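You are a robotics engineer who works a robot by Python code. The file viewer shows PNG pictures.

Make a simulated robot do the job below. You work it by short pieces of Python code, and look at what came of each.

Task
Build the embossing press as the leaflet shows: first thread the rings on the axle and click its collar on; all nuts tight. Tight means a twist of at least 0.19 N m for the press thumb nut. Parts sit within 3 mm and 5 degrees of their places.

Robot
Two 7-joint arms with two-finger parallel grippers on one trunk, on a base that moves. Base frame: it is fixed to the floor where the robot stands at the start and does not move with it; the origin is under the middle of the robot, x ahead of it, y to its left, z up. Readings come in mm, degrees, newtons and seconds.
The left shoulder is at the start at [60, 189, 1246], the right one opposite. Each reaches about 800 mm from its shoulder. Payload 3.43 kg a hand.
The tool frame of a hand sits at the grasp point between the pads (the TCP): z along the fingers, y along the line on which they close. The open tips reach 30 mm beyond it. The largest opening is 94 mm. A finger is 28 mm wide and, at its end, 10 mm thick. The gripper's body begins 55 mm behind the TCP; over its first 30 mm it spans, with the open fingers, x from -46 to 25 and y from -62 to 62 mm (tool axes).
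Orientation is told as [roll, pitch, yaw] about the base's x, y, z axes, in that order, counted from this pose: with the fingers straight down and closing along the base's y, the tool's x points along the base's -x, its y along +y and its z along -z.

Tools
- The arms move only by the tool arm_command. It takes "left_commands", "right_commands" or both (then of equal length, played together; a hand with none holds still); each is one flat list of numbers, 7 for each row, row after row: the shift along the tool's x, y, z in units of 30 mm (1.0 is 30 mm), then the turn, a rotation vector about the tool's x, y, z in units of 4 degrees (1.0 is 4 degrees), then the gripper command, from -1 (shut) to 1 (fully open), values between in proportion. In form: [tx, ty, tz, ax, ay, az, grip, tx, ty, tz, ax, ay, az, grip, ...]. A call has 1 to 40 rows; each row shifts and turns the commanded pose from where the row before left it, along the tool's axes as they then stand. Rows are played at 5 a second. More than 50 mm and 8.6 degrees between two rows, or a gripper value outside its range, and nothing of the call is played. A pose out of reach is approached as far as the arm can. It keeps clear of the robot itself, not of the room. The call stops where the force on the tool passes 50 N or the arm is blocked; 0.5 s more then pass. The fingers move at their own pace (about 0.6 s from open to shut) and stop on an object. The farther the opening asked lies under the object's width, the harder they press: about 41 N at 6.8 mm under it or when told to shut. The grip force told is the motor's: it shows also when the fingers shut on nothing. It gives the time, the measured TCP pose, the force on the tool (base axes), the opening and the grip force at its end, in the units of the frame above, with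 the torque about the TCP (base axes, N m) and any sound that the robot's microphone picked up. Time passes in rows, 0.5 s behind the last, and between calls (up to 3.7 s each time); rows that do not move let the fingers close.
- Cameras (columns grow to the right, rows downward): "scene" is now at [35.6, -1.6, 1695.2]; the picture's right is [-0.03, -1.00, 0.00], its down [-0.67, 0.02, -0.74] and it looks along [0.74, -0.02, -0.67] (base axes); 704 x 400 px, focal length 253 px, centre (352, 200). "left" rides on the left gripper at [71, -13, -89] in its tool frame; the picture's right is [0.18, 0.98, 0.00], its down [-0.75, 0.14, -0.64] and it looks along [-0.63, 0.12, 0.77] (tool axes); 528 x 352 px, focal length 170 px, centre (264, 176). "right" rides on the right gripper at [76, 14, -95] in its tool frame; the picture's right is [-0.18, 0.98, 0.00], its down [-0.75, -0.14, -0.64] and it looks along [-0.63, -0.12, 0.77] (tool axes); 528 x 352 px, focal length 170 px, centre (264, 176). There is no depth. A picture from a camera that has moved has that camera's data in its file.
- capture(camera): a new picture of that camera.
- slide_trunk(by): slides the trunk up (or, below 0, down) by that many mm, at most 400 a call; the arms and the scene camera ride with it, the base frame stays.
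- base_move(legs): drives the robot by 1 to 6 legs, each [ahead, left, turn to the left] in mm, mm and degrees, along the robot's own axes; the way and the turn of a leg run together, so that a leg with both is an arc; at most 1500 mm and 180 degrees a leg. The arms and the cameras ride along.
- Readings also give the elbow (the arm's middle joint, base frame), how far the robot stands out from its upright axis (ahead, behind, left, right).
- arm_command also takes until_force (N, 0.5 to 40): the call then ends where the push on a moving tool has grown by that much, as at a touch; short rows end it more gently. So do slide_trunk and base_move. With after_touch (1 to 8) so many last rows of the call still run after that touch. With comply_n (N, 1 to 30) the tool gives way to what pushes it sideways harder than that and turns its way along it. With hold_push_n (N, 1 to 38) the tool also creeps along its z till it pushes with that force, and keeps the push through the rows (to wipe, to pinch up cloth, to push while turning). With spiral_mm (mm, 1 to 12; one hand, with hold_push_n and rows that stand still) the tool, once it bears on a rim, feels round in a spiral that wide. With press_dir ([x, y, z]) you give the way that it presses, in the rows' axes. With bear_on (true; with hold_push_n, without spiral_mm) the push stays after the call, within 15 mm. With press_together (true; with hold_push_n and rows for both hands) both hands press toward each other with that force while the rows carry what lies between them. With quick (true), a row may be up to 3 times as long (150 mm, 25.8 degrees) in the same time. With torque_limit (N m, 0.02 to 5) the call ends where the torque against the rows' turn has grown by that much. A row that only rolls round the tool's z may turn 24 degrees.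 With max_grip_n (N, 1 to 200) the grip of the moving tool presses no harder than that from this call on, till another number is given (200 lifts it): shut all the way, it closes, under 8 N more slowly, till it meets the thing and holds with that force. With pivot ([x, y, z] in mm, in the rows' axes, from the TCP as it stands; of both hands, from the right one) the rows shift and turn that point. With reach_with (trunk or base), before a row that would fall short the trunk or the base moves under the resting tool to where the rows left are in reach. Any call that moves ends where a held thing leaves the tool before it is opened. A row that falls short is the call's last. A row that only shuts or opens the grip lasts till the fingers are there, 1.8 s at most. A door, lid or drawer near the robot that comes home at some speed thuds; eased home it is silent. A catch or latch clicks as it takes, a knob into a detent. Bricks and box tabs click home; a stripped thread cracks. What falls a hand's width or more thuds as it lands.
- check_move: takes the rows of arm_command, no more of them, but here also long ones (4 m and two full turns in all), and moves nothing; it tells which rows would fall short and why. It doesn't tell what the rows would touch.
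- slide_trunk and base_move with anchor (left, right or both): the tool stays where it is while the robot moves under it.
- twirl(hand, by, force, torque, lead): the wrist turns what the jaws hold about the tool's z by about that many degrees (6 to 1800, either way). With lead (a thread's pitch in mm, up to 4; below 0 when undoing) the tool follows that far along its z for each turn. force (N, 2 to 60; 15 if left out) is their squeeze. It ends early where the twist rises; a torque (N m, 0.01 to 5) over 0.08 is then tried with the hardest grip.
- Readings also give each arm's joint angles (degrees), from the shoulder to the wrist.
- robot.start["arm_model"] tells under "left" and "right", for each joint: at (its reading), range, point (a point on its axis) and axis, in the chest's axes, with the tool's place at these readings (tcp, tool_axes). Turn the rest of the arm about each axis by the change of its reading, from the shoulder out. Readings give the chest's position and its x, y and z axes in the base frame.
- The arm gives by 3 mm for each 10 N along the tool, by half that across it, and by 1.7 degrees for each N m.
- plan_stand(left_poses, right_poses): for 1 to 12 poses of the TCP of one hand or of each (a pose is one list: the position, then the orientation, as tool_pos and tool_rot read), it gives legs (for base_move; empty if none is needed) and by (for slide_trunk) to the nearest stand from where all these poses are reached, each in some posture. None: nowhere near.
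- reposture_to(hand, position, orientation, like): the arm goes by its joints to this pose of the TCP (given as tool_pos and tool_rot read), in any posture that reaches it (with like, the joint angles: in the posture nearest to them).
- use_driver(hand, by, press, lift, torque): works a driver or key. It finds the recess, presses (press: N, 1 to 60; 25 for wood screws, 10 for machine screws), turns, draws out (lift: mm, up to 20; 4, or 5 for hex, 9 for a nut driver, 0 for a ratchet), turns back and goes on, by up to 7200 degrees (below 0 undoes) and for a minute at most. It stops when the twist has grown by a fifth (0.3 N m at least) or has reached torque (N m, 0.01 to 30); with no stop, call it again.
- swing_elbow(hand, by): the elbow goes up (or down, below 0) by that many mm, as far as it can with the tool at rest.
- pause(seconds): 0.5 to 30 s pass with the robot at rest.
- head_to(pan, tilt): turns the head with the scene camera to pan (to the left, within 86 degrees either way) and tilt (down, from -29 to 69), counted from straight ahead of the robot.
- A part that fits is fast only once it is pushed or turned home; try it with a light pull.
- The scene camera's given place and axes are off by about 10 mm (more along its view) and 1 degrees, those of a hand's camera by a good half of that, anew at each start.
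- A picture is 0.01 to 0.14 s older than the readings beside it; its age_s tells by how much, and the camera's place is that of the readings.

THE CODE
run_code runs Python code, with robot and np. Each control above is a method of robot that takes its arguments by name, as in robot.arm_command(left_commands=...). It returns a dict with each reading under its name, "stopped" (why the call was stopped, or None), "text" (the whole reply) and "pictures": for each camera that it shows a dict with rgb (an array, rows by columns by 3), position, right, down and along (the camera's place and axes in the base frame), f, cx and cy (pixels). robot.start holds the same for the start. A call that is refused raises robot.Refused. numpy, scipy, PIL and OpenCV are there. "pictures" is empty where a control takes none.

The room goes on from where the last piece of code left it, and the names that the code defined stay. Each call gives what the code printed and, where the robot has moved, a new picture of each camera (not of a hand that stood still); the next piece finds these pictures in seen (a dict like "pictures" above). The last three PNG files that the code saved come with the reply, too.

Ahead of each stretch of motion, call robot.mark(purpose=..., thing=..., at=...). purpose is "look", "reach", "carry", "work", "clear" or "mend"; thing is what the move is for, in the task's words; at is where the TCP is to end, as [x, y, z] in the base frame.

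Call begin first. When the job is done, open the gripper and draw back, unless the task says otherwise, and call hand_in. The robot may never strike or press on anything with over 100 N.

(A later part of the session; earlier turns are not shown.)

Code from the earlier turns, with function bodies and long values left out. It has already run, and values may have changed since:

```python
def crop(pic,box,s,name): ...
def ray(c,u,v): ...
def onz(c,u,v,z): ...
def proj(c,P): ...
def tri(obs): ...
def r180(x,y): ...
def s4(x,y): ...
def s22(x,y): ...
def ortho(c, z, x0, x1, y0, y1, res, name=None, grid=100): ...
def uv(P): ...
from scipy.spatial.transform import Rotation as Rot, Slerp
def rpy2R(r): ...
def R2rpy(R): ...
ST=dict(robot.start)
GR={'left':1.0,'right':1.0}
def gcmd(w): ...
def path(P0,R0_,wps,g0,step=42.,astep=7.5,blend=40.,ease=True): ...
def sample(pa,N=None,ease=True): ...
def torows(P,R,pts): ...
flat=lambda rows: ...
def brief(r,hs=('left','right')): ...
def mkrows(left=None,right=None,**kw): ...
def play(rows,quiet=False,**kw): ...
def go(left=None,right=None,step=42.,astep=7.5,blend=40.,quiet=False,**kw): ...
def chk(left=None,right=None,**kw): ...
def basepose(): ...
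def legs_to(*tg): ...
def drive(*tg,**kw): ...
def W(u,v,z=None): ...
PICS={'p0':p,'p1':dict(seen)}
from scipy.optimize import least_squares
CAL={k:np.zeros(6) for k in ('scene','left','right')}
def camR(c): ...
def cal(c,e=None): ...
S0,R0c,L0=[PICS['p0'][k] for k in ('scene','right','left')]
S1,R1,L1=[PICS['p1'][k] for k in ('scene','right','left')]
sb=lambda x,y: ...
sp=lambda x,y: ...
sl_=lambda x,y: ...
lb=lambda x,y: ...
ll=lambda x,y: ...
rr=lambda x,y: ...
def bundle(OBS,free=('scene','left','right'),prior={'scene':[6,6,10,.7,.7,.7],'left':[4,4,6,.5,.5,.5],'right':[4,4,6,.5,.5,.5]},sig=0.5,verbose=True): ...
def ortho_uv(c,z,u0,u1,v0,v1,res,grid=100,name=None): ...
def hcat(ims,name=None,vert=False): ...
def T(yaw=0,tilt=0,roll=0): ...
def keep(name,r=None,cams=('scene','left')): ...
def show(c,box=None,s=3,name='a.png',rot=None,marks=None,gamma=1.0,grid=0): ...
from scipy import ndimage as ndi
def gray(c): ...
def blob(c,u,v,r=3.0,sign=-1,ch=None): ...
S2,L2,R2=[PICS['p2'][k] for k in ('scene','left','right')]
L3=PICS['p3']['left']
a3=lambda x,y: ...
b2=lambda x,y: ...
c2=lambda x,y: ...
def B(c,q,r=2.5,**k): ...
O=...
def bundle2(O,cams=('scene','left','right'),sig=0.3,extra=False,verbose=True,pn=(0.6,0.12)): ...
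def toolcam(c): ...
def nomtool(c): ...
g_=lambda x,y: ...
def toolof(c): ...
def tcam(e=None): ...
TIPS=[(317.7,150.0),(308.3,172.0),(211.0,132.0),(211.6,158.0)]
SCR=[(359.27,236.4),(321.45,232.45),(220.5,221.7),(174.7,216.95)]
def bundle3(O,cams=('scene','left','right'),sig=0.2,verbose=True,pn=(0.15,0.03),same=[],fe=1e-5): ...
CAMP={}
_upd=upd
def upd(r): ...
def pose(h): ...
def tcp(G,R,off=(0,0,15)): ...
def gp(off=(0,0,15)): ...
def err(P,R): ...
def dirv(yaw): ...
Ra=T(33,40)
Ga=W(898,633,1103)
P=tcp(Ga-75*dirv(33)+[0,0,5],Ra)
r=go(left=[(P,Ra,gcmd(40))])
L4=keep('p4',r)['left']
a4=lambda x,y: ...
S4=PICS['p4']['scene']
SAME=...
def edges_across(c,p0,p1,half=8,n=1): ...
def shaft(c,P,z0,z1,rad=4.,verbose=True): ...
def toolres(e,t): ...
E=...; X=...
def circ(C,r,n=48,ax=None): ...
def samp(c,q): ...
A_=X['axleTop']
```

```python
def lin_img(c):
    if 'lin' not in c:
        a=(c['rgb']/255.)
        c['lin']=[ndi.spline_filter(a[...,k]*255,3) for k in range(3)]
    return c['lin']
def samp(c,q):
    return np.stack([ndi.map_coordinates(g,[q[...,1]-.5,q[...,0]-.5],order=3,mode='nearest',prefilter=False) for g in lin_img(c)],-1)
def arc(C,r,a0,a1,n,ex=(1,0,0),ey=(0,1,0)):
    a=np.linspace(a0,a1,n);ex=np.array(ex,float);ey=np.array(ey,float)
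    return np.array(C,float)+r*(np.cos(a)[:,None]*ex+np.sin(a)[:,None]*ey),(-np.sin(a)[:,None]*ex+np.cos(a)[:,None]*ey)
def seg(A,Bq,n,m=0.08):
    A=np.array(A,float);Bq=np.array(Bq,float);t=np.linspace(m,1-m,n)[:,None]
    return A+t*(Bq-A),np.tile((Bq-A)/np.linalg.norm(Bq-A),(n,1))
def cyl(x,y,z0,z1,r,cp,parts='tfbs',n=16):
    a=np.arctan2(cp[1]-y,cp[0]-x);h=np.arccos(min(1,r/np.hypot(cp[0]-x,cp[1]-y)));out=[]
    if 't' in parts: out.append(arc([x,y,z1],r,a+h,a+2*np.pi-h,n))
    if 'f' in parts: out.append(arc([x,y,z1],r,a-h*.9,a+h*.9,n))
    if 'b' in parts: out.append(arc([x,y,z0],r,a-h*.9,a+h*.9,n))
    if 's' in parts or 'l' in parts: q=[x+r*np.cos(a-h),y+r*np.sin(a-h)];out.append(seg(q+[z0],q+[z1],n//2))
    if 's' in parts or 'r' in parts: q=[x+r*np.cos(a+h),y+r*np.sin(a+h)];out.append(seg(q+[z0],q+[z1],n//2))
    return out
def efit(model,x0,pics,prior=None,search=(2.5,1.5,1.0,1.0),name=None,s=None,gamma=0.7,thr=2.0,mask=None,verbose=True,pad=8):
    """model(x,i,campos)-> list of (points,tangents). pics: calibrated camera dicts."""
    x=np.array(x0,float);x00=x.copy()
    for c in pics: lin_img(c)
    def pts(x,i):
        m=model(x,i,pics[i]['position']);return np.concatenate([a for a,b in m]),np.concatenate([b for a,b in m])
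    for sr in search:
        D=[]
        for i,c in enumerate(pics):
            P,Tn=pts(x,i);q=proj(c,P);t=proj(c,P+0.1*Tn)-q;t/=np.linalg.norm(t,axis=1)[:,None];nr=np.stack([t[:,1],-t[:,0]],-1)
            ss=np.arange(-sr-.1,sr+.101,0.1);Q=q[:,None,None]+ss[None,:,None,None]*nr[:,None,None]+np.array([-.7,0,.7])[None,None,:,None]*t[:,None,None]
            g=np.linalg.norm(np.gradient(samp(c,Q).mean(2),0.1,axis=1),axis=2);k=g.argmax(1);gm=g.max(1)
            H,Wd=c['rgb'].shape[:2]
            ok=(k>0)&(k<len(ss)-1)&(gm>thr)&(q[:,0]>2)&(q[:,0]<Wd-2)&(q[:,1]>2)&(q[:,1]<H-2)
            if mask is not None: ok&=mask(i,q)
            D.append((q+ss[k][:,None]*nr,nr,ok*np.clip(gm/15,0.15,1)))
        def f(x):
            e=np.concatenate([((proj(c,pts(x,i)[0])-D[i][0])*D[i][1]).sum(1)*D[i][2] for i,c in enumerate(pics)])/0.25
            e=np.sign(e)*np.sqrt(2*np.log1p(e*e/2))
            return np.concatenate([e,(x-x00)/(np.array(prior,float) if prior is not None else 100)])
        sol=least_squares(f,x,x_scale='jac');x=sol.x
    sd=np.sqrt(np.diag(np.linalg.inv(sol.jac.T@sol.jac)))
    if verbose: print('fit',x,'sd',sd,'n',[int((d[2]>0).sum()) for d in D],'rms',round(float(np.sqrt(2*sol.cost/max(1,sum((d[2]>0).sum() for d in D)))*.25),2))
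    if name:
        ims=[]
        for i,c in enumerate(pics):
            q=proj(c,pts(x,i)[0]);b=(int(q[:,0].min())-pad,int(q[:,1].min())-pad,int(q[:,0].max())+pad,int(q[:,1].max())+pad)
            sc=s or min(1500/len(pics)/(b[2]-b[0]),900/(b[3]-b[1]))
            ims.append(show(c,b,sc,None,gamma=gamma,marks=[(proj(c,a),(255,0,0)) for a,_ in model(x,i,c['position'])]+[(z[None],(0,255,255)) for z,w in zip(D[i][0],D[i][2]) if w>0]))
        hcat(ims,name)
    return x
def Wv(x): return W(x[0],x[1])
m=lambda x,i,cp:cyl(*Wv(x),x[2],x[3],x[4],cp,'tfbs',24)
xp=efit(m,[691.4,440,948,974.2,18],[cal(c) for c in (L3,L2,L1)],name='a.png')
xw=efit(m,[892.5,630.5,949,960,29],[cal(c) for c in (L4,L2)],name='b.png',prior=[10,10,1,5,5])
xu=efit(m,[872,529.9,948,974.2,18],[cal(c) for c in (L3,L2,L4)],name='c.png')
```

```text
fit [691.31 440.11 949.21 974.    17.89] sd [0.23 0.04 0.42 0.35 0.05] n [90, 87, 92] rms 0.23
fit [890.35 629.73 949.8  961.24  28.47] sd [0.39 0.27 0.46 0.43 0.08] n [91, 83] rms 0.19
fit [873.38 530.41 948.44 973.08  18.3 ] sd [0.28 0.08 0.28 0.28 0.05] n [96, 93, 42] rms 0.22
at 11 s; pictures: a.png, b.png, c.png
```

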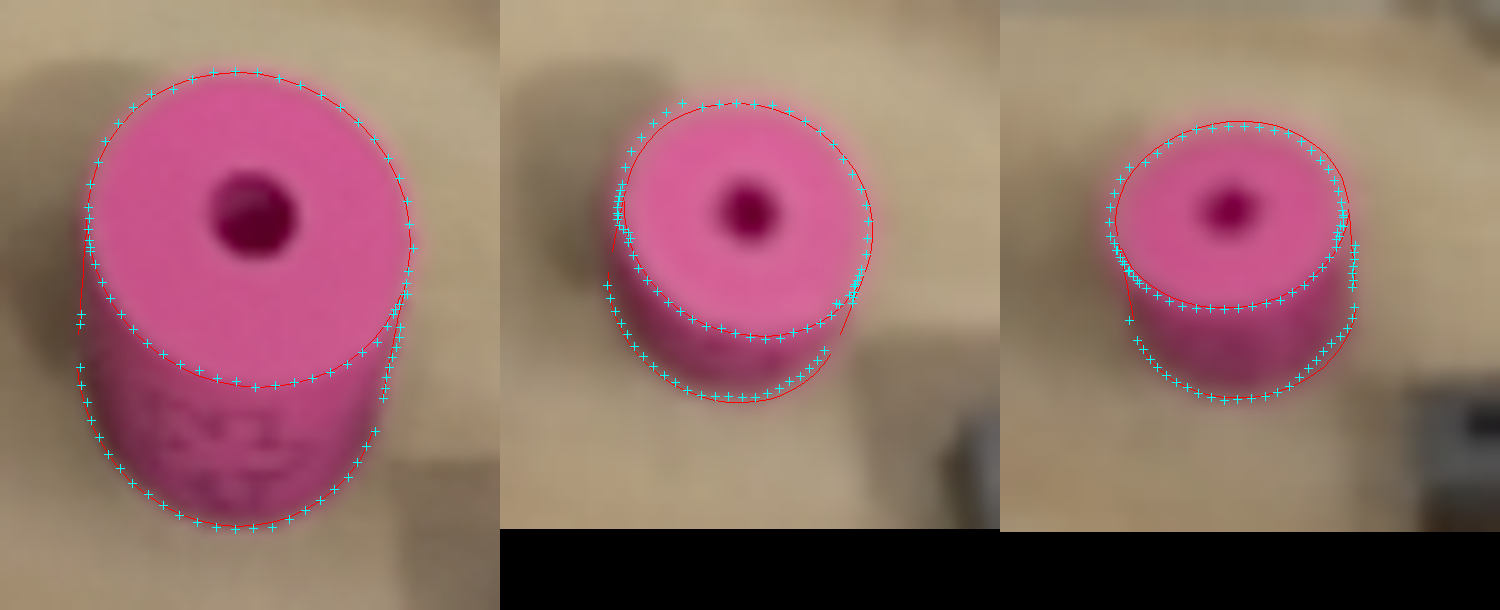

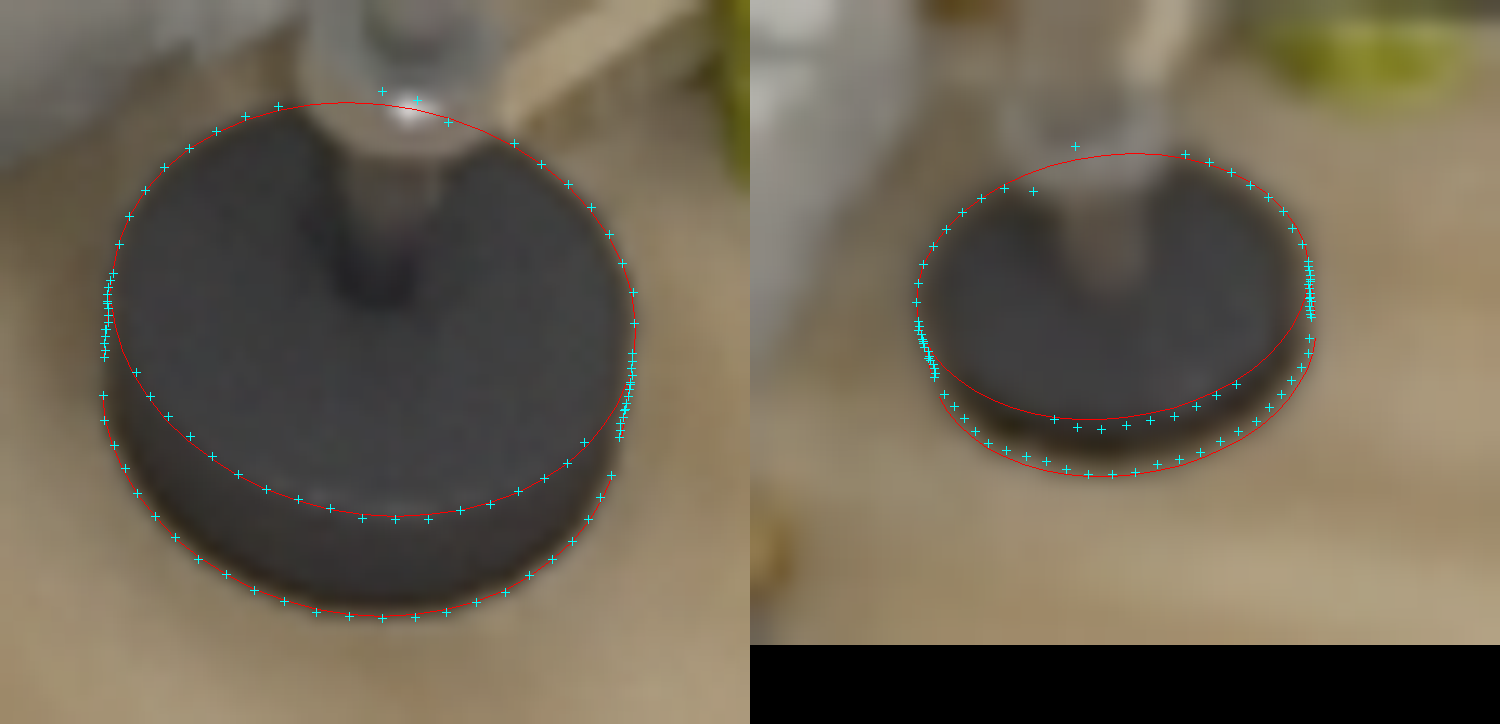

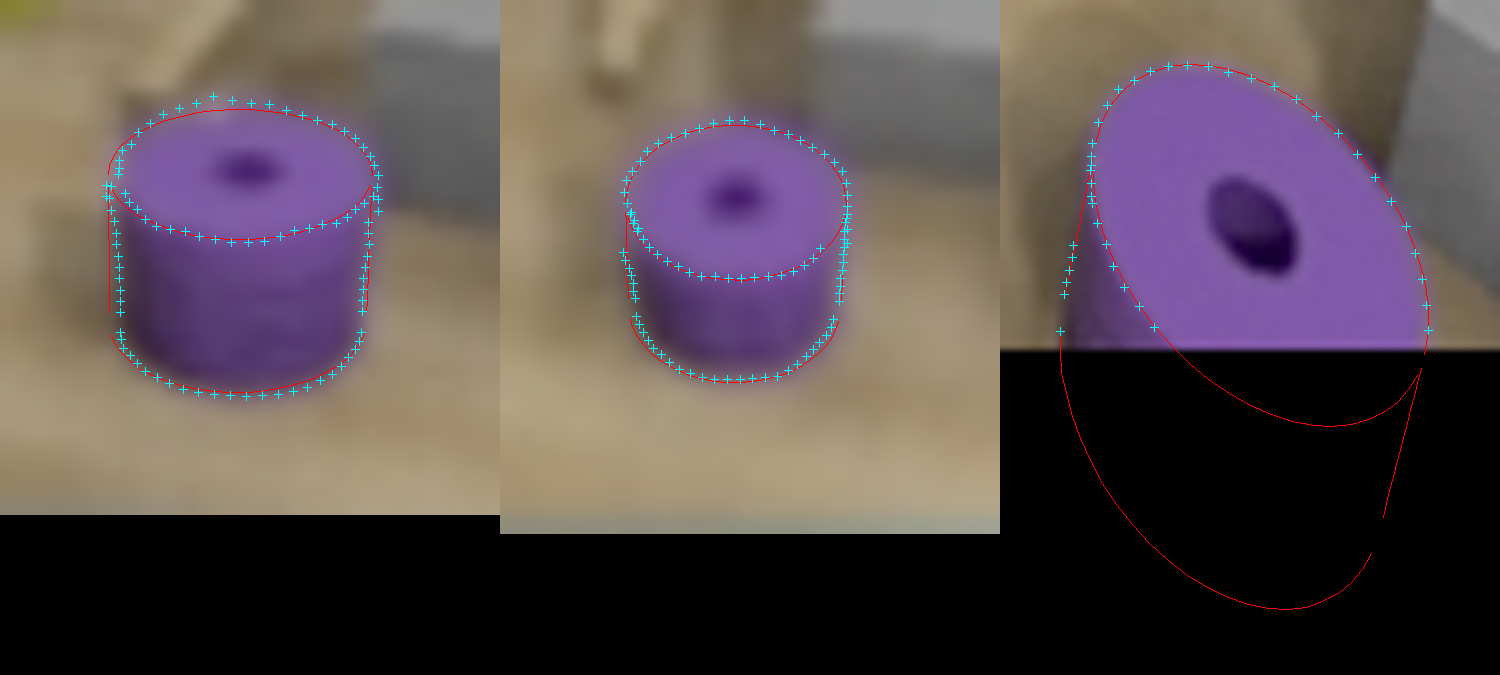

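```python
def grip(w=None,n=1,h='left',**kw):
    g=-1.0 if w is None else gcmd(w)
    return play({h:[[0,0,0,0,0,0,g]]*n},**kw)
Ga=W(890.5,629.6,1113);P=tcp(Ga,Ra)
r=go(left=[(P,Ra)],step=30);err(P,Ra)
L5=keep('p5',r)['left']
for z0 in (1020,1050,1075,1115): shaft(L5,Ga,z0,z0+14,4.8)
Pt,Rt=pose('left');print('axle in tool',Rt.T@(Ga-Pt))
show(L5,(200,0,330,220),5,'a.png',marks=[(proj(cal(L5),np.array([W(890.5,629.6,1135.6),W(890.5,629.6,961)])),)],grid=20)
```

```text
t 11.8 stopped: None
  left [995.8, 416.9, 1124.5] [-0.1, -40.0, 20.9] F [0.0, -0.2, 0.5] T [0.02, -0.01, -0.01] w 40.1 gf 0.0 q [33.9, 38.6, 1.4, 100.0, 91.7, 0.5, -92.0]
  | left joints allow a turn about the tool's z of: [160.0, -320.0]
  miss uvz [-1.16  0.25  0.25] deg [0.03 0.04 0.35] | reading-cam [ 0.25 -2.15 -0.24]
z 1020 1034 off -0.47 width 10.05 grad [1.4  0.93]
z 1050 1064 off 0.33 width 10.55 grad [2.12 0.3 ]
z 1075 1089 off -0.07 width 9.75 grad [1.04 0.45]
z 1115 1129 off -0.47 width 9.45 grad [4.78 4.79]
axle in tool [-0.49 -0.91 15.73]
at 12 s; pictures: scene, left, a.png
```

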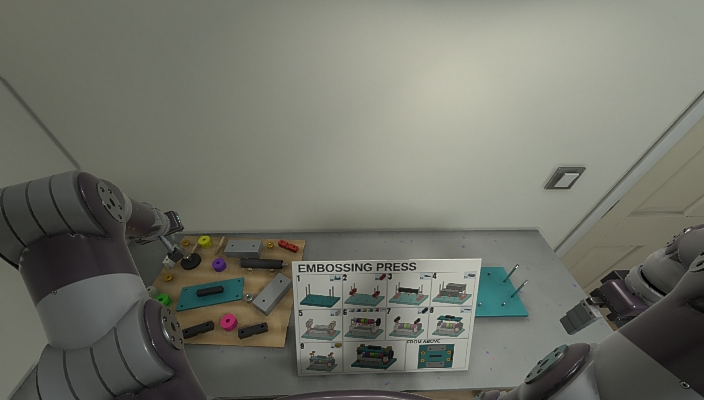

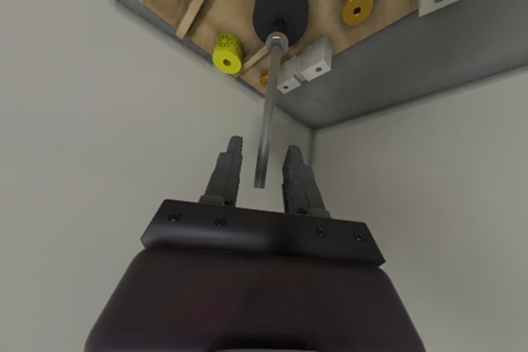

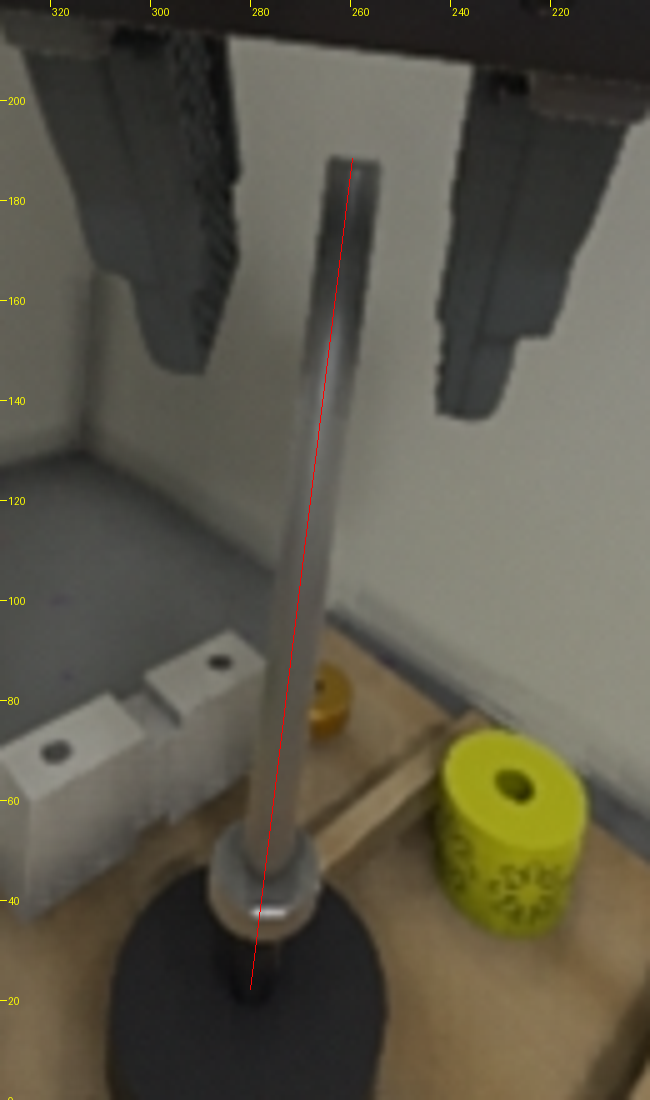

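```python
r=grip()
L6=keep('p6',r)['left']
Pt,Rt=pose('left');Gt=Rt.T@(Ga-Pt);print(Gt)
RA=T(64,40);GA=W(625,785,1113)
robot.mark(purpose='carry',thing='axle',at=list(tcp(GA-[0,0,4],RA)))
P=tcp(GA+[0,0,8],RA)
chk(left=[(tcp(Ga+[0,0,65],Ra),Ra),(tcp(GA+[0,0,65],RA),RA),(P,RA)])
r=go(left=[(tcp(Ga+[0,0,65],Ra),Ra),(tcp(GA+[0,0,65],RA),RA),(P,RA)],step=32,blend=20);err(P,RA)
L7=keep('p7',r)['left']
hcat([show(c,(220,0,330,220),5,None,grid=20) for c in (L6,L7)],'a.png')
```

```text
t 13.3 stopped: None
  left [995.4, 418.7, 1126.4] [-0.1, -40.0, 20.9] F [-0.1, -0.7, -0.8] T [0.02, 0.02, -0.01] w 8.8 gf 40.6 q [34.0, 39.6, -1.1, 101.4, 91.3, 0.5, -91.7]
  | left joints allow a turn about the tool's z of: [160.0, -320.0]
[-0.03  0.3  16.85]
11 every row is in reach
t 18.9 stopped: None
  left [775.8, 624.8, 1133.0] [0.0, -40.1, 51.5] F [-0.2, -0.1, -0.9] T [-0.02, 0.02, 0.02] w 8.6 gf 41.2 q [66.9, 4.3, 52.0, 79.7, 25.9, 4.3, -28.0]
  | left joints allow a turn about the tool's z of: [160.0, -330.0]
  miss uvz [ 0.93  1.55 -0.52] deg [ 0.06 -0.11 -0.03] | reading-cam [ 0.46 -0.09  1.03]
at 19 s; pictures: scene, left, a.png
```

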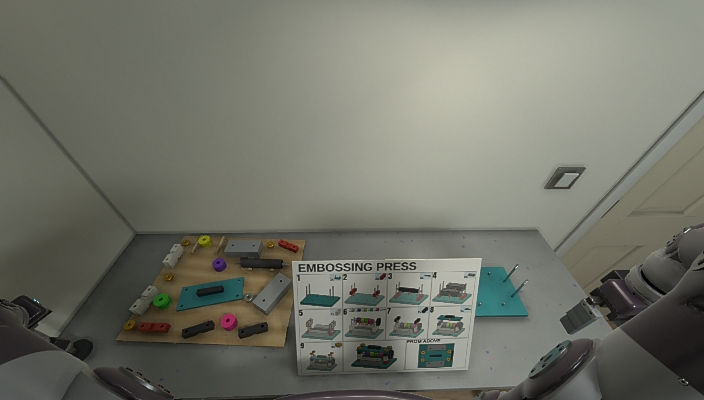

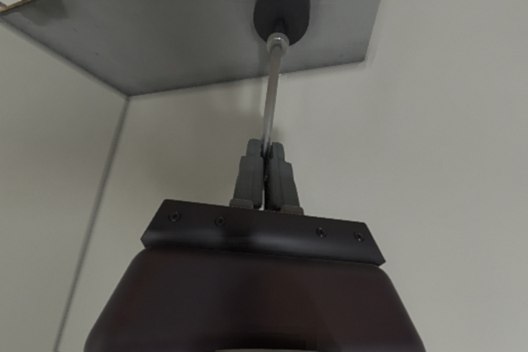

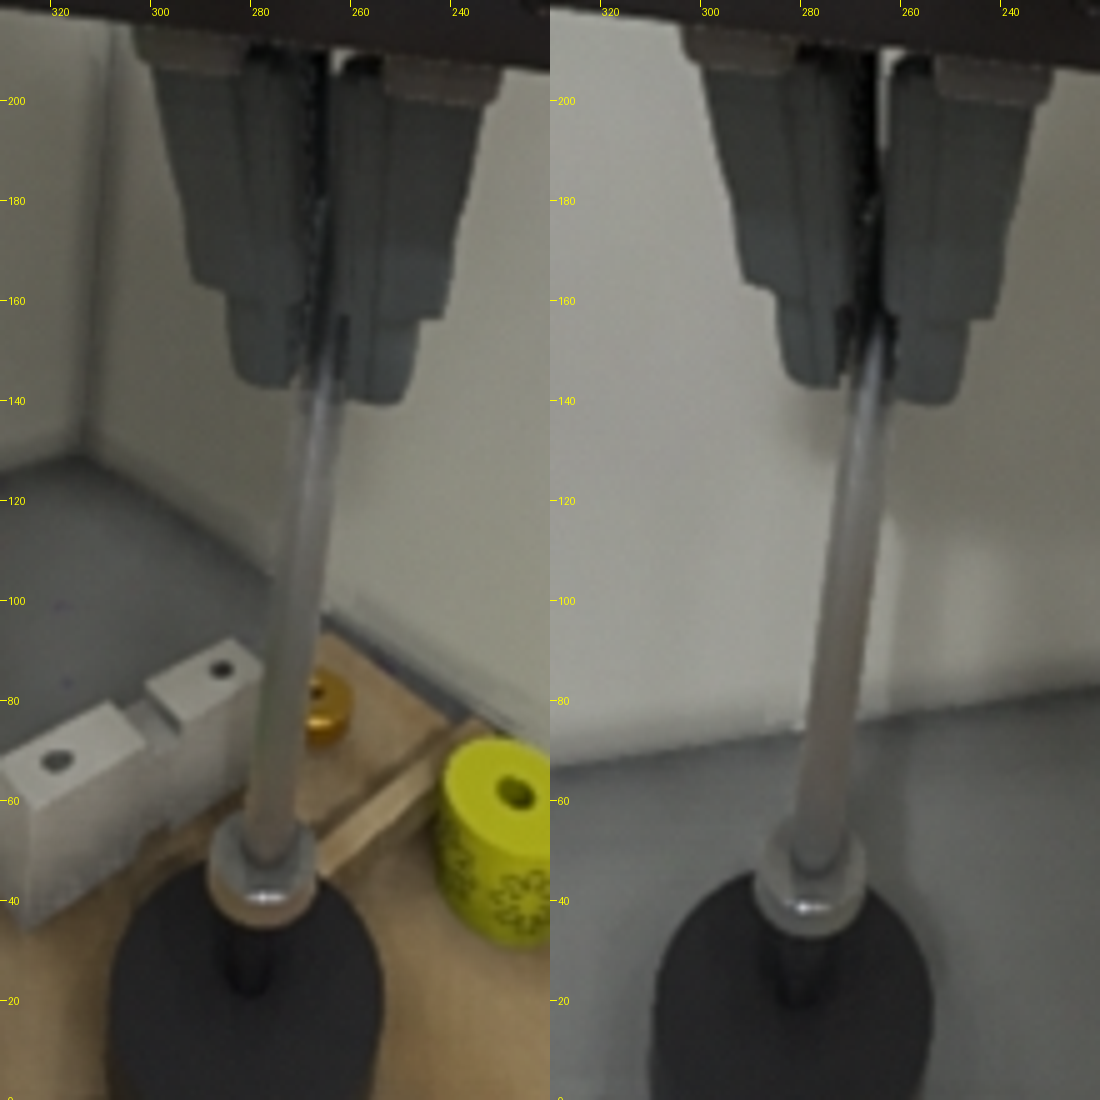

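```python
def lin(d,n=None,h='left',g=None,step=4.,hold=0):
    """rows for a straight shift d (base axes)"""
    P,R=pose(h);d=np.array(d,float);n=n or max(1,int(np.ceil(np.linalg.norm(d)/step)));g=GR[h] if g is None else g
    return [[*map(float,R.T@d/n/30.),0,0,0,g] for _ in range(n)]+[[0,0,0,0,0,0,g] for _ in range(hold)]
z0=gp()[2]
r=play({'left':lin([0,0,-8],2)+lin([0,0,-10],5)},until_force=3.0)
print(uv(gp()),z0-gp()[2])
L8=keep('p8',r)['left']
```

```text
t 21.1 stopped: stopped in row 7 (left hand): the force on the tool changed by as much as was asked; the commanded pose now lies on the row's line, as far along as the tool got
  left [775.6, 624.7, 1116.1] [0.0, -40.1, 51.5] F [-0.2, 0.9, -1.3] T [-0.01, 0.0, -0.02] w 8.6 gf 40.9 q [66.8, 3.0, 58.6, 74.9, 28.5, 3.8, -30.5]
  | left joints allow a turn about the tool's z of: [160.0, -330.0]
  | stopped in row 7 (left hand): the force on the tool changed by as much as was asked; the commanded pose now lies on the row's line, as far along as the tool got
[ 626.54  785.15 1104.72] 15.782019134090888
at 21 s; pictures: scene, left
```

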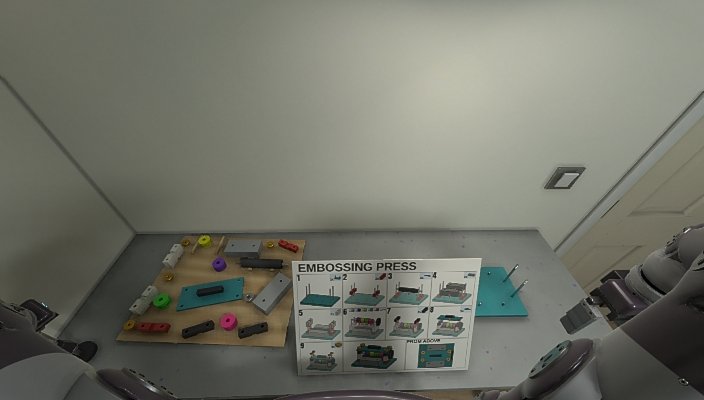

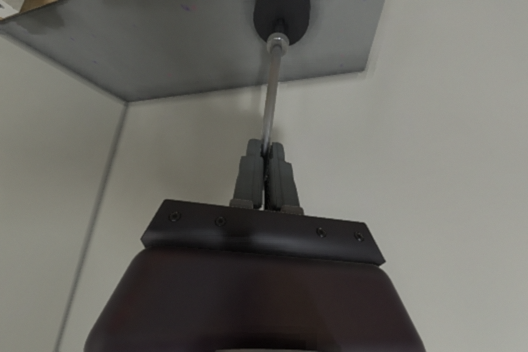

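```python
r=upd(robot.pause(seconds=0.6));brief(r,('left',));print(uv(gp()))
hcat([show(c,(235,0,325,70),8,None,grid=20,gamma=0.6) for c in (L7,L8)],'a.png')
show(L3,(330,40,528,110),7,'b.png')
for z in (939,943): print([uv(onz(cal(c),*q,z)) for c,q in ((L8,(128,101)),(L7,(129,96)),(L4,(306,142)),(L5,(313,129)))])
print(uv(tri([(cal(c),*q) for c,q in ((L8,(128,101)),(L4,(306,142)),(L5,(313,129)),(L3,a3(408,108)))])[0]))
```

```text
t 21.7 stopped: None
  left [775.7, 624.8, 1116.1] [-0.1, -40.1, 51.5] F [0.4, -0.3, -0.4] T [0.02, -0.03, -0.02] w 8.6 gf 40.8 q [66.8, 3.1, 58.5, 74.9, 28.4, 3.8, -30.4]
[ 626.63  785.25 1104.76]
[array([1010.78,  881.64,  939.  ]), array([1018.38,  885.86,  939.  ]), array([1022.72,  895.81,  939.  ]), array([1017.22,  883.55,  939.  ])]
[array([1002.27,  877.08,  943.  ]), array([1010.33,  881.59,  943.  ]), array([1016.92,  888.22,  943.  ]), array([1012.72,  877.06,  943.  ])]
[1016.51  884.41  939.79]
at 22 s; pictures: scene, a.png, b.png
```

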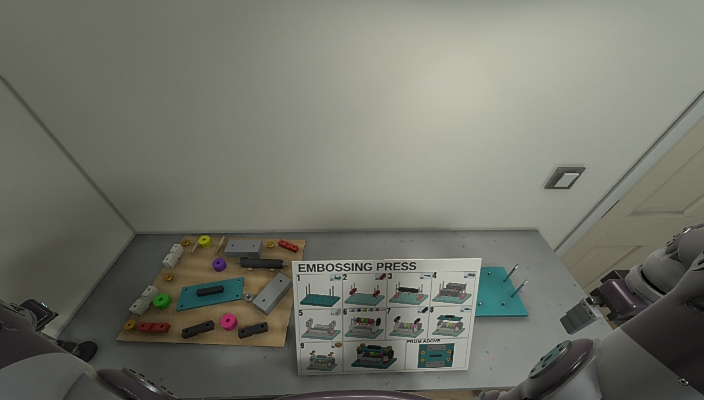

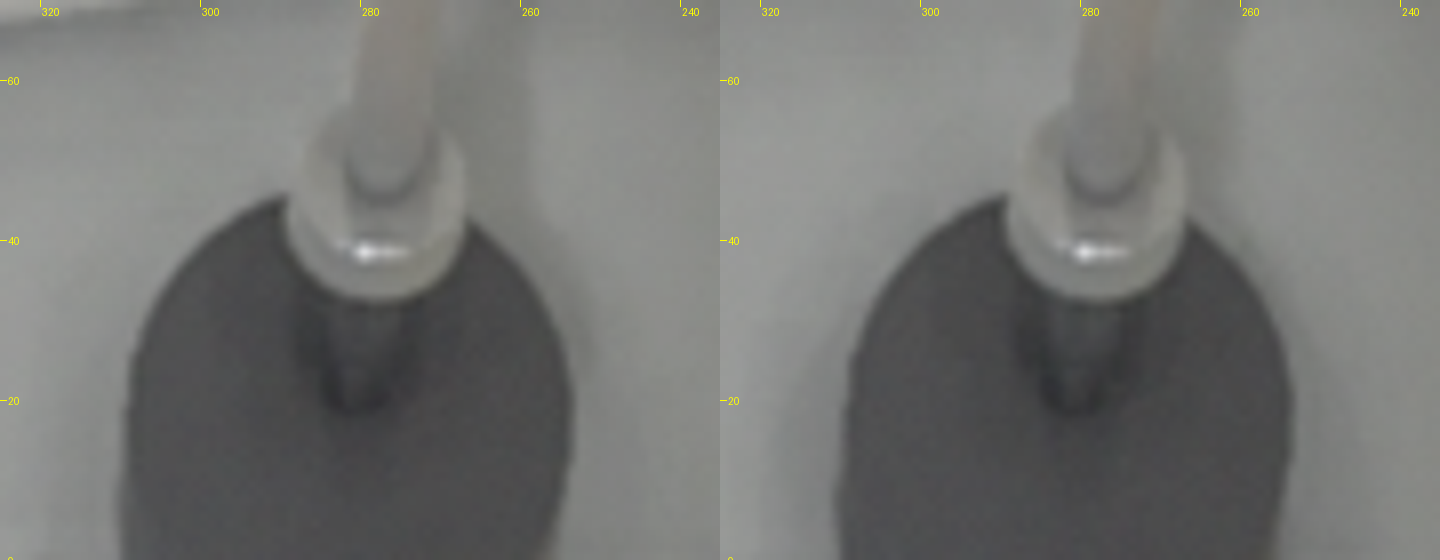

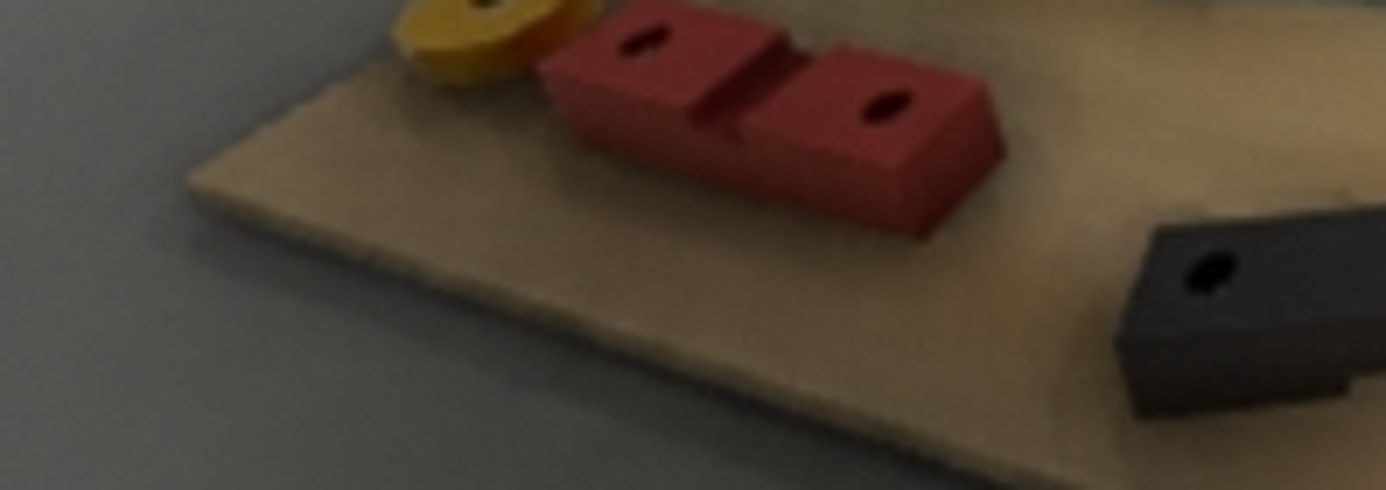

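```python
OFF=(0,0,20)
G0=gp();Pt,Rt=pose('left')
robot.mark(purpose='clear',thing='axle',at=list(Pt-70*dirv(64)))
rows=[[0,0,0,0,0,0,gcmd(43)]]+torows(Pt,Rt,[(Pt-d*dirv(64),Rt,gcmd(43)) for d in (10,35,60,70,70)])
r=play({'left':rows})
L9=keep('p9',r)['left']
Rp=T(15,40);Gp=W(691.3,440.1,967.5)
chk(left=[(tcp(Gp+[0,0,60],Rp,OFF),Rp),(tcp(Gp,Rp,OFF),Rp)])
xA=efit(m,[627.5,786.8,939.8,951.6,28.6],[cal(L9)],name='a.png',prior=[10,10,0.3,0.5,0.2])
for z0 in (1000,1030,1060,1090,1108): shaft(L9,Wv(xA),z0,z0+14,4.8)
```

```text
t 23.6 stopped: None
  left [732.3, 568.8, 1117.5] [0.3, -39.8, 51.2] F [0.9, 0.2, -0.2] T [0.02, 0.02, -0.01] w 43.1 gf 0.1 q [67.2, -17.8, 73.8, 82.9, 55.7, 2.3, -58.3]
  | left joints allow a turn about the tool's z of: [130.0, -330.0]
10 left hand would fall short: row 8, 10 (row 8: joint 2, 7 at its end (1 is at the shoulder); short by 14.0 mm and 2.0 degrees; another posture of the arm reaches the last pose; with reach_with the robot looks for a place from which the rows are in reach)
fit [625.8  786.51 939.84 951.65  28.79] sd [0.12 0.27 0.26 0.27 0.07] n [92] rms 0.16
z 1000 1014 off -0.77 width 9.85 grad [0.2  0.87]
z 1030 1044 off -0.2 width 9.2 grad [0.53 1.16]
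z 1060 1074 off -0.32 width 9.35 grad [0.56 1.18]
z 1090 1104 off -0.45 width 9.6 grad [1.78 2.28]
z 1108 1122 off -0.47 width 9.55 grad [1.87 2.54]
at 24 s; pictures: scene, left, a.png
```

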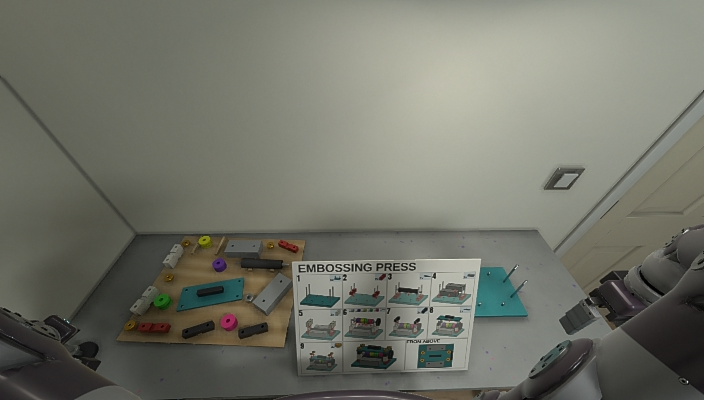

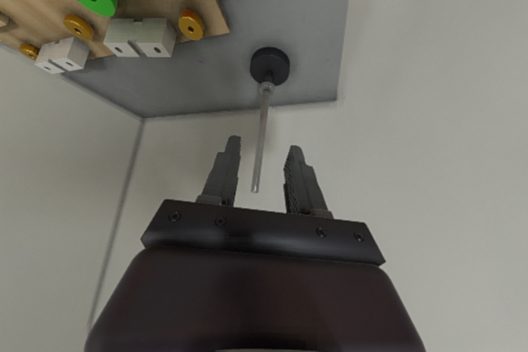

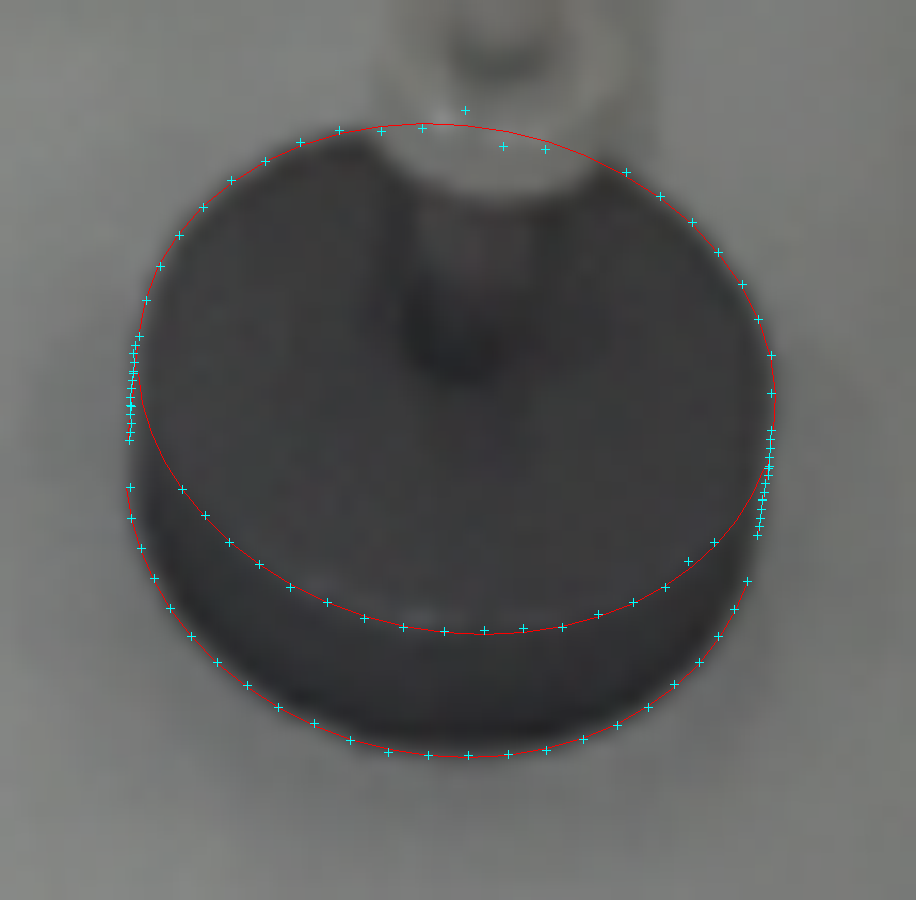

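```python
AM=robot.start['arm_model']['left']
AX=np.array(AM['axis']);AX/=np.linalg.norm(AX,axis=1)[:,None];PT=np.array(AM['point']);Q0=np.array(AM['at']);LIM=np.array(AM['range'])
def fk(q,full=False):
    R=np.eye(3);t=np.zeros(3);js=[];ax=[]
    for i in range(7):
        js.append(R@PT[i]+t);ax.append(R@AX[i])
        Ri=Rot.from_rotvec(AX[i]*np.radians(q[i]-Q0[i])).as_matrix();t=R@(PT[i]-Ri@PT[i])+t;R=R@Ri
    P=R@np.array(AM['tcp'])+t;RR=R@np.array(AM['tool_axes']).T
    return (P,RR,np.array(js),np.array(ax)) if full else (P,RR)
def chest(stand=None,z=None):
    if stand is None: stand=basepose()
    return np.array([stand[0],stand[1],ST['chest position'][2] if z is None else z]),Rot.from_euler('z',stand[2],degrees=True).as_matrix()
def ik(P,R,ch,q3,seeds=None):
    Pc=ch[1].T@(P-ch[0]);Rc=ch[1].T@R;w=Pc-205*Rc[:,2]-PT[1];a=np.degrees(np.arctan2(w[1],w[0]));out=[]
    for s5,s6 in ((0,30),(0,-30),(120,30),(-120,30),(120,-30),(-120,-30)):
      for s7 in (0,):
        def f(x):
            q=np.insert(x,2,q3);p_,r_=fk(q);return np.concatenate([p_-Pc,200*Rot.from_matrix(r_@Rc.T).as_rotvec()])
        s=least_squares(f,[a,25,100,s5,s6,-s5],method='lm',max_nfev=200);q=np.insert(s.x,2,q3);q=(q+180)%360-180
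        if s.cost<0.5 and np.all(q>=LIM[:,0]) and np.all(q<=LIM[:,1]) and not any(np.abs(q-o).max()<1 for o in out): out.append(q)
    return out
ch=chest();p_,r_=fk(ST['left_joint angles']);print(ch[0]+ch[1]@p_,pose('left')[0])
tests={'pink':(tcp(Gp,Rp,OFF),Rp),'green':(tcp(W(752.5,646,967.5),T(15,40),OFF),T(15,40)),'yellow':(tcp(W(966,611,967.5),T(10,40),OFF),T(10,40)),'purple':(tcp(W(872,530,967.5),T(10,40),OFF),T(10,40)),'collar':(tcp(W(761,407,963),T(0,40),OFF),T(0,40)),'top':(tcp(W(626,786,1150),RA,OFF),RA),'low':(tcp(W(626,786,1003),RA,OFF),RA)}
for z in (1244,1390):
    print('chest',z)
    for n,(P,R) in tests.items():
        print(' ',n,[np.round(q).astype(int).tolist() for q3 in (5,50) for q in ik(P,R,chest(z=z),q3)])
```

```text
[ 730.75  567.83 1119.11] [ 731.08  568.28 1118.53]
chest 1244
  pink [[33, 22, 50, 127, -14, -59, -7]]
  green [[56, 52, 5, 113, -51, -33, 12], [56, 52, 5, 113, 129, 33, -168], [56, 28, 50, 83, -64, -28, 27], [56, 28, 50, 83, 116, 28, -153]]
  yellow [[34, 64, 5, 74, -86, -15, 68], [34, 64, 5, 74, 94, 15, -113], [34, 48, 50, 35, 57, 18, -74], [34, 48, 50, 35, -123, -18, 106]]
  purple [[32, 53, 5, 110, -29, -29, 9], [32, 53, 5, 110, 151, 29, -171], [32, 29, 50, 80, -40, -21, 21], [32, 29, 50, 80, 140, 21, -159]]
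  collar [[25, 51, 5, 142, -19, -57, -9], [25, 22, 50, 115, -22, -46, -4]]
  top [[67, 25, 5, 111, 106, 2, -108], [67, 25, 5, 111, -75, -2, 73], [67, 1, 50, 80, 11, 9, -13]]
  low [[67, 47, 5, 111, -4, -23, 2], [67, 23, 50, 81, -7, -14, 5]]
chest 1390
  pink [[33, 86, 5, 131, -12, -80, -12], [33, 59, 50, 102, -12, -70, -10]]
  green [[56, 78, 5, 96, -42, -39, 1], [56, 57, 50, 63, -51, -33, 12], [56, 57, 50, 63, 129, 33, -168]]
  yellow [[34, 89, 5, 52, -76, -16, 56], [34, 89, 5, 52, 105, 16, -124]]
  purple [[32, 78, 5, 93, -23, -36, 2], [32, 57, 50, 59, -30, -28, 10], [32, 57, 50, 59, 150, 28, -170]]
  collar [[25, 81, 5, 121, -17, -66, -12], [25, 56, 50, 92, -19, -57, -9]]
  top [[67, 47, 5, 111, -4, -23, 2], [67, 23, 50, 81, -7, -14, 5]]
  low [[67, 72, 5, 97, -3, -34, 0], [67, 51, 50, 65, -4, -25, 2]]
at 24 s; pictures: none, as the robot has not moved
```

```python
robot.mark(purpose='reach',thing='pink ring',at=list(tcp(Gp,Rp,OFF)))
r=upd(robot.slide_trunk(by=135));brief(r,('left',));print(r['chest position'])
L10=keep('p10',None,('left','scene'))['left']
Ppre=tcp(Gp+[0,0,55],Rp,OFF)
sol=ik(Ppre,Rp,chest(),40);print(sol)
q0=np.array(ST['left_joint angles']);ch=chest()
for s_ in np.linspace(0,1,9):
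    p_,r_=fk(q0+(sol[0]-q0)*s_);P_=ch[0]+ch[1]@p_;R_=ch[1]@r_
    print(round(s_,2),'tip',uv(P_+R_@[0,0,30]),'cam',uv(P_+R_@[85,-15,-100]))
```

```text
t 25.8 stopped: None
  left [731.3, 568.5, 1251.4] [0.3, -39.8, 51.2] F [-0.6, -0.4, 0.1] T [-0.02, -0.04, -0.03] w 43.1 gf 0.0 q [67.2, -17.7, 73.3, 83.2, 52.3, 2.4, -54.9]
[373.5, 44.5, 1377.1]
[array([ 33.58,  50.86,  40.  , 122.  , -12.37, -71.74, -10.4 ])]
0.0 tip [ 600.11  730.11 1229.09] cam [ 548.23  590.11 1274.47]
0.12 tip [ 599.51  715.47 1185.59] cam [ 548.69  577.18 1237.02]
0.25 tip [ 605.11  698.7  1149.91] cam [ 549.55  562.89 1202.99]
0.38 tip [ 617.78  677.85 1119.34] cam [ 551.68  546.57 1171.75]
0.5 tip [ 636.34  650.02 1091.84] cam [ 555.23  526.84 1142.8 ]
0.62 tip [ 657.75  612.65 1066.55] cam [ 559.46  502.04 1116.1 ]
0.75 tip [ 677.77  564.54 1044.04] cam [ 562.72  470.81 1092.29]
0.88 tip [ 692.12  506.56 1026.05] cam [ 562.85  432.73 1072.83]
1.0 tip [ 697.51  441.76 1014.84] cam [ 557.78  388.79 1059.79]
at 26 s; pictures: scene, right, left
```

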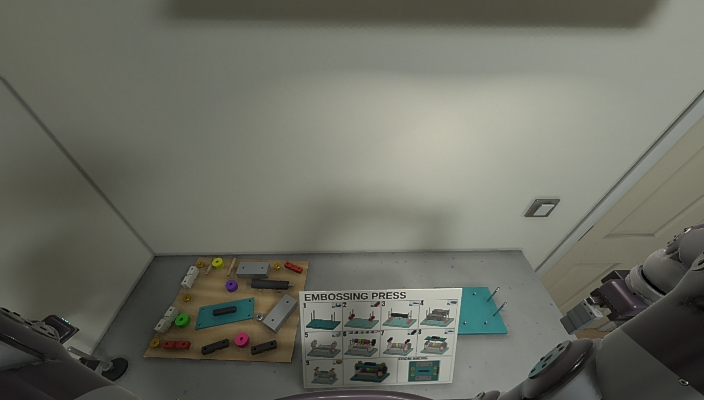

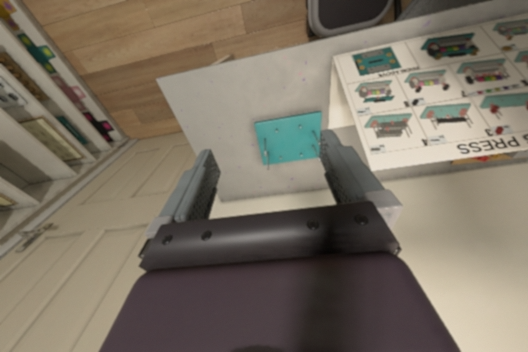

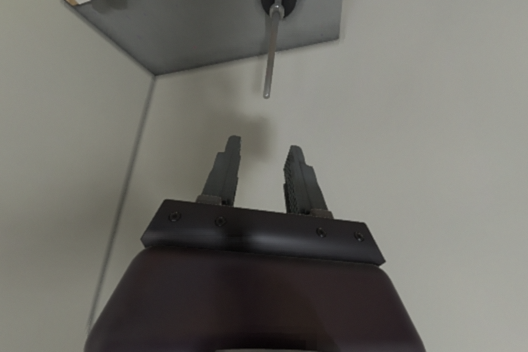

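```python
r=upd(robot.reposture_to(hand='left',position=list(map(float,Ppre)),orientation=list(map(float,R2rpy(Rp))),like=list(map(float,sol[0]))));brief(r,('left',));err(Ppre,Rp)
L11=keep('p11',r,('left',))['left']
xp=efit(m,[691.3,440.1,949.2,974,18],[cal(c) for c in (L11,L3)],name='a.png')
xp1=efit(m,[691.3,440.1,949.2,974,18],[cal(c) for c in (L11,)],prior=[5,5,.2,.2,.1])
hcat([show(L10,(255,85,280,110),28,None,grid=5,marks=[(proj(cal(L10),circ(W(626,786.4,1126),4.75)),)]),show(L9,(243,180,268,205),28,None,grid=5,marks=[(proj(cal(L9),circ(W(626,786.4,1126),4.75)),)])],'b.png')
```

```text
t 28.7 stopped: None
  left [756.2, 279.8, 1038.1] [0.3, -40.0, 2.2] F [0.0, -0.7, 0.6] T [0.02, 0.03, -0.01] w 43.1 gf 0.1 q [33.1, 49.7, 42.3, 120.5, -11.9, -71.6, -10.3]
  miss uvz [-0.16  0.33  0.25] deg [ 0.34 -0.1  -0.04] | reading-cam [-1.04 -0.04  0.03]
fit [690.49 440.15 949.69 975.16  17.71] sd [0.09 0.04 0.12 0.09 0.03] n [91, 90] rms 0.24
fit [691.35 440.79 948.82 974.38  17.86] sd [0.19 0.08 0.16 0.13 0.05] n [92] rms 0.24
at 29 s; pictures: scene, left, a.png, b.png
```

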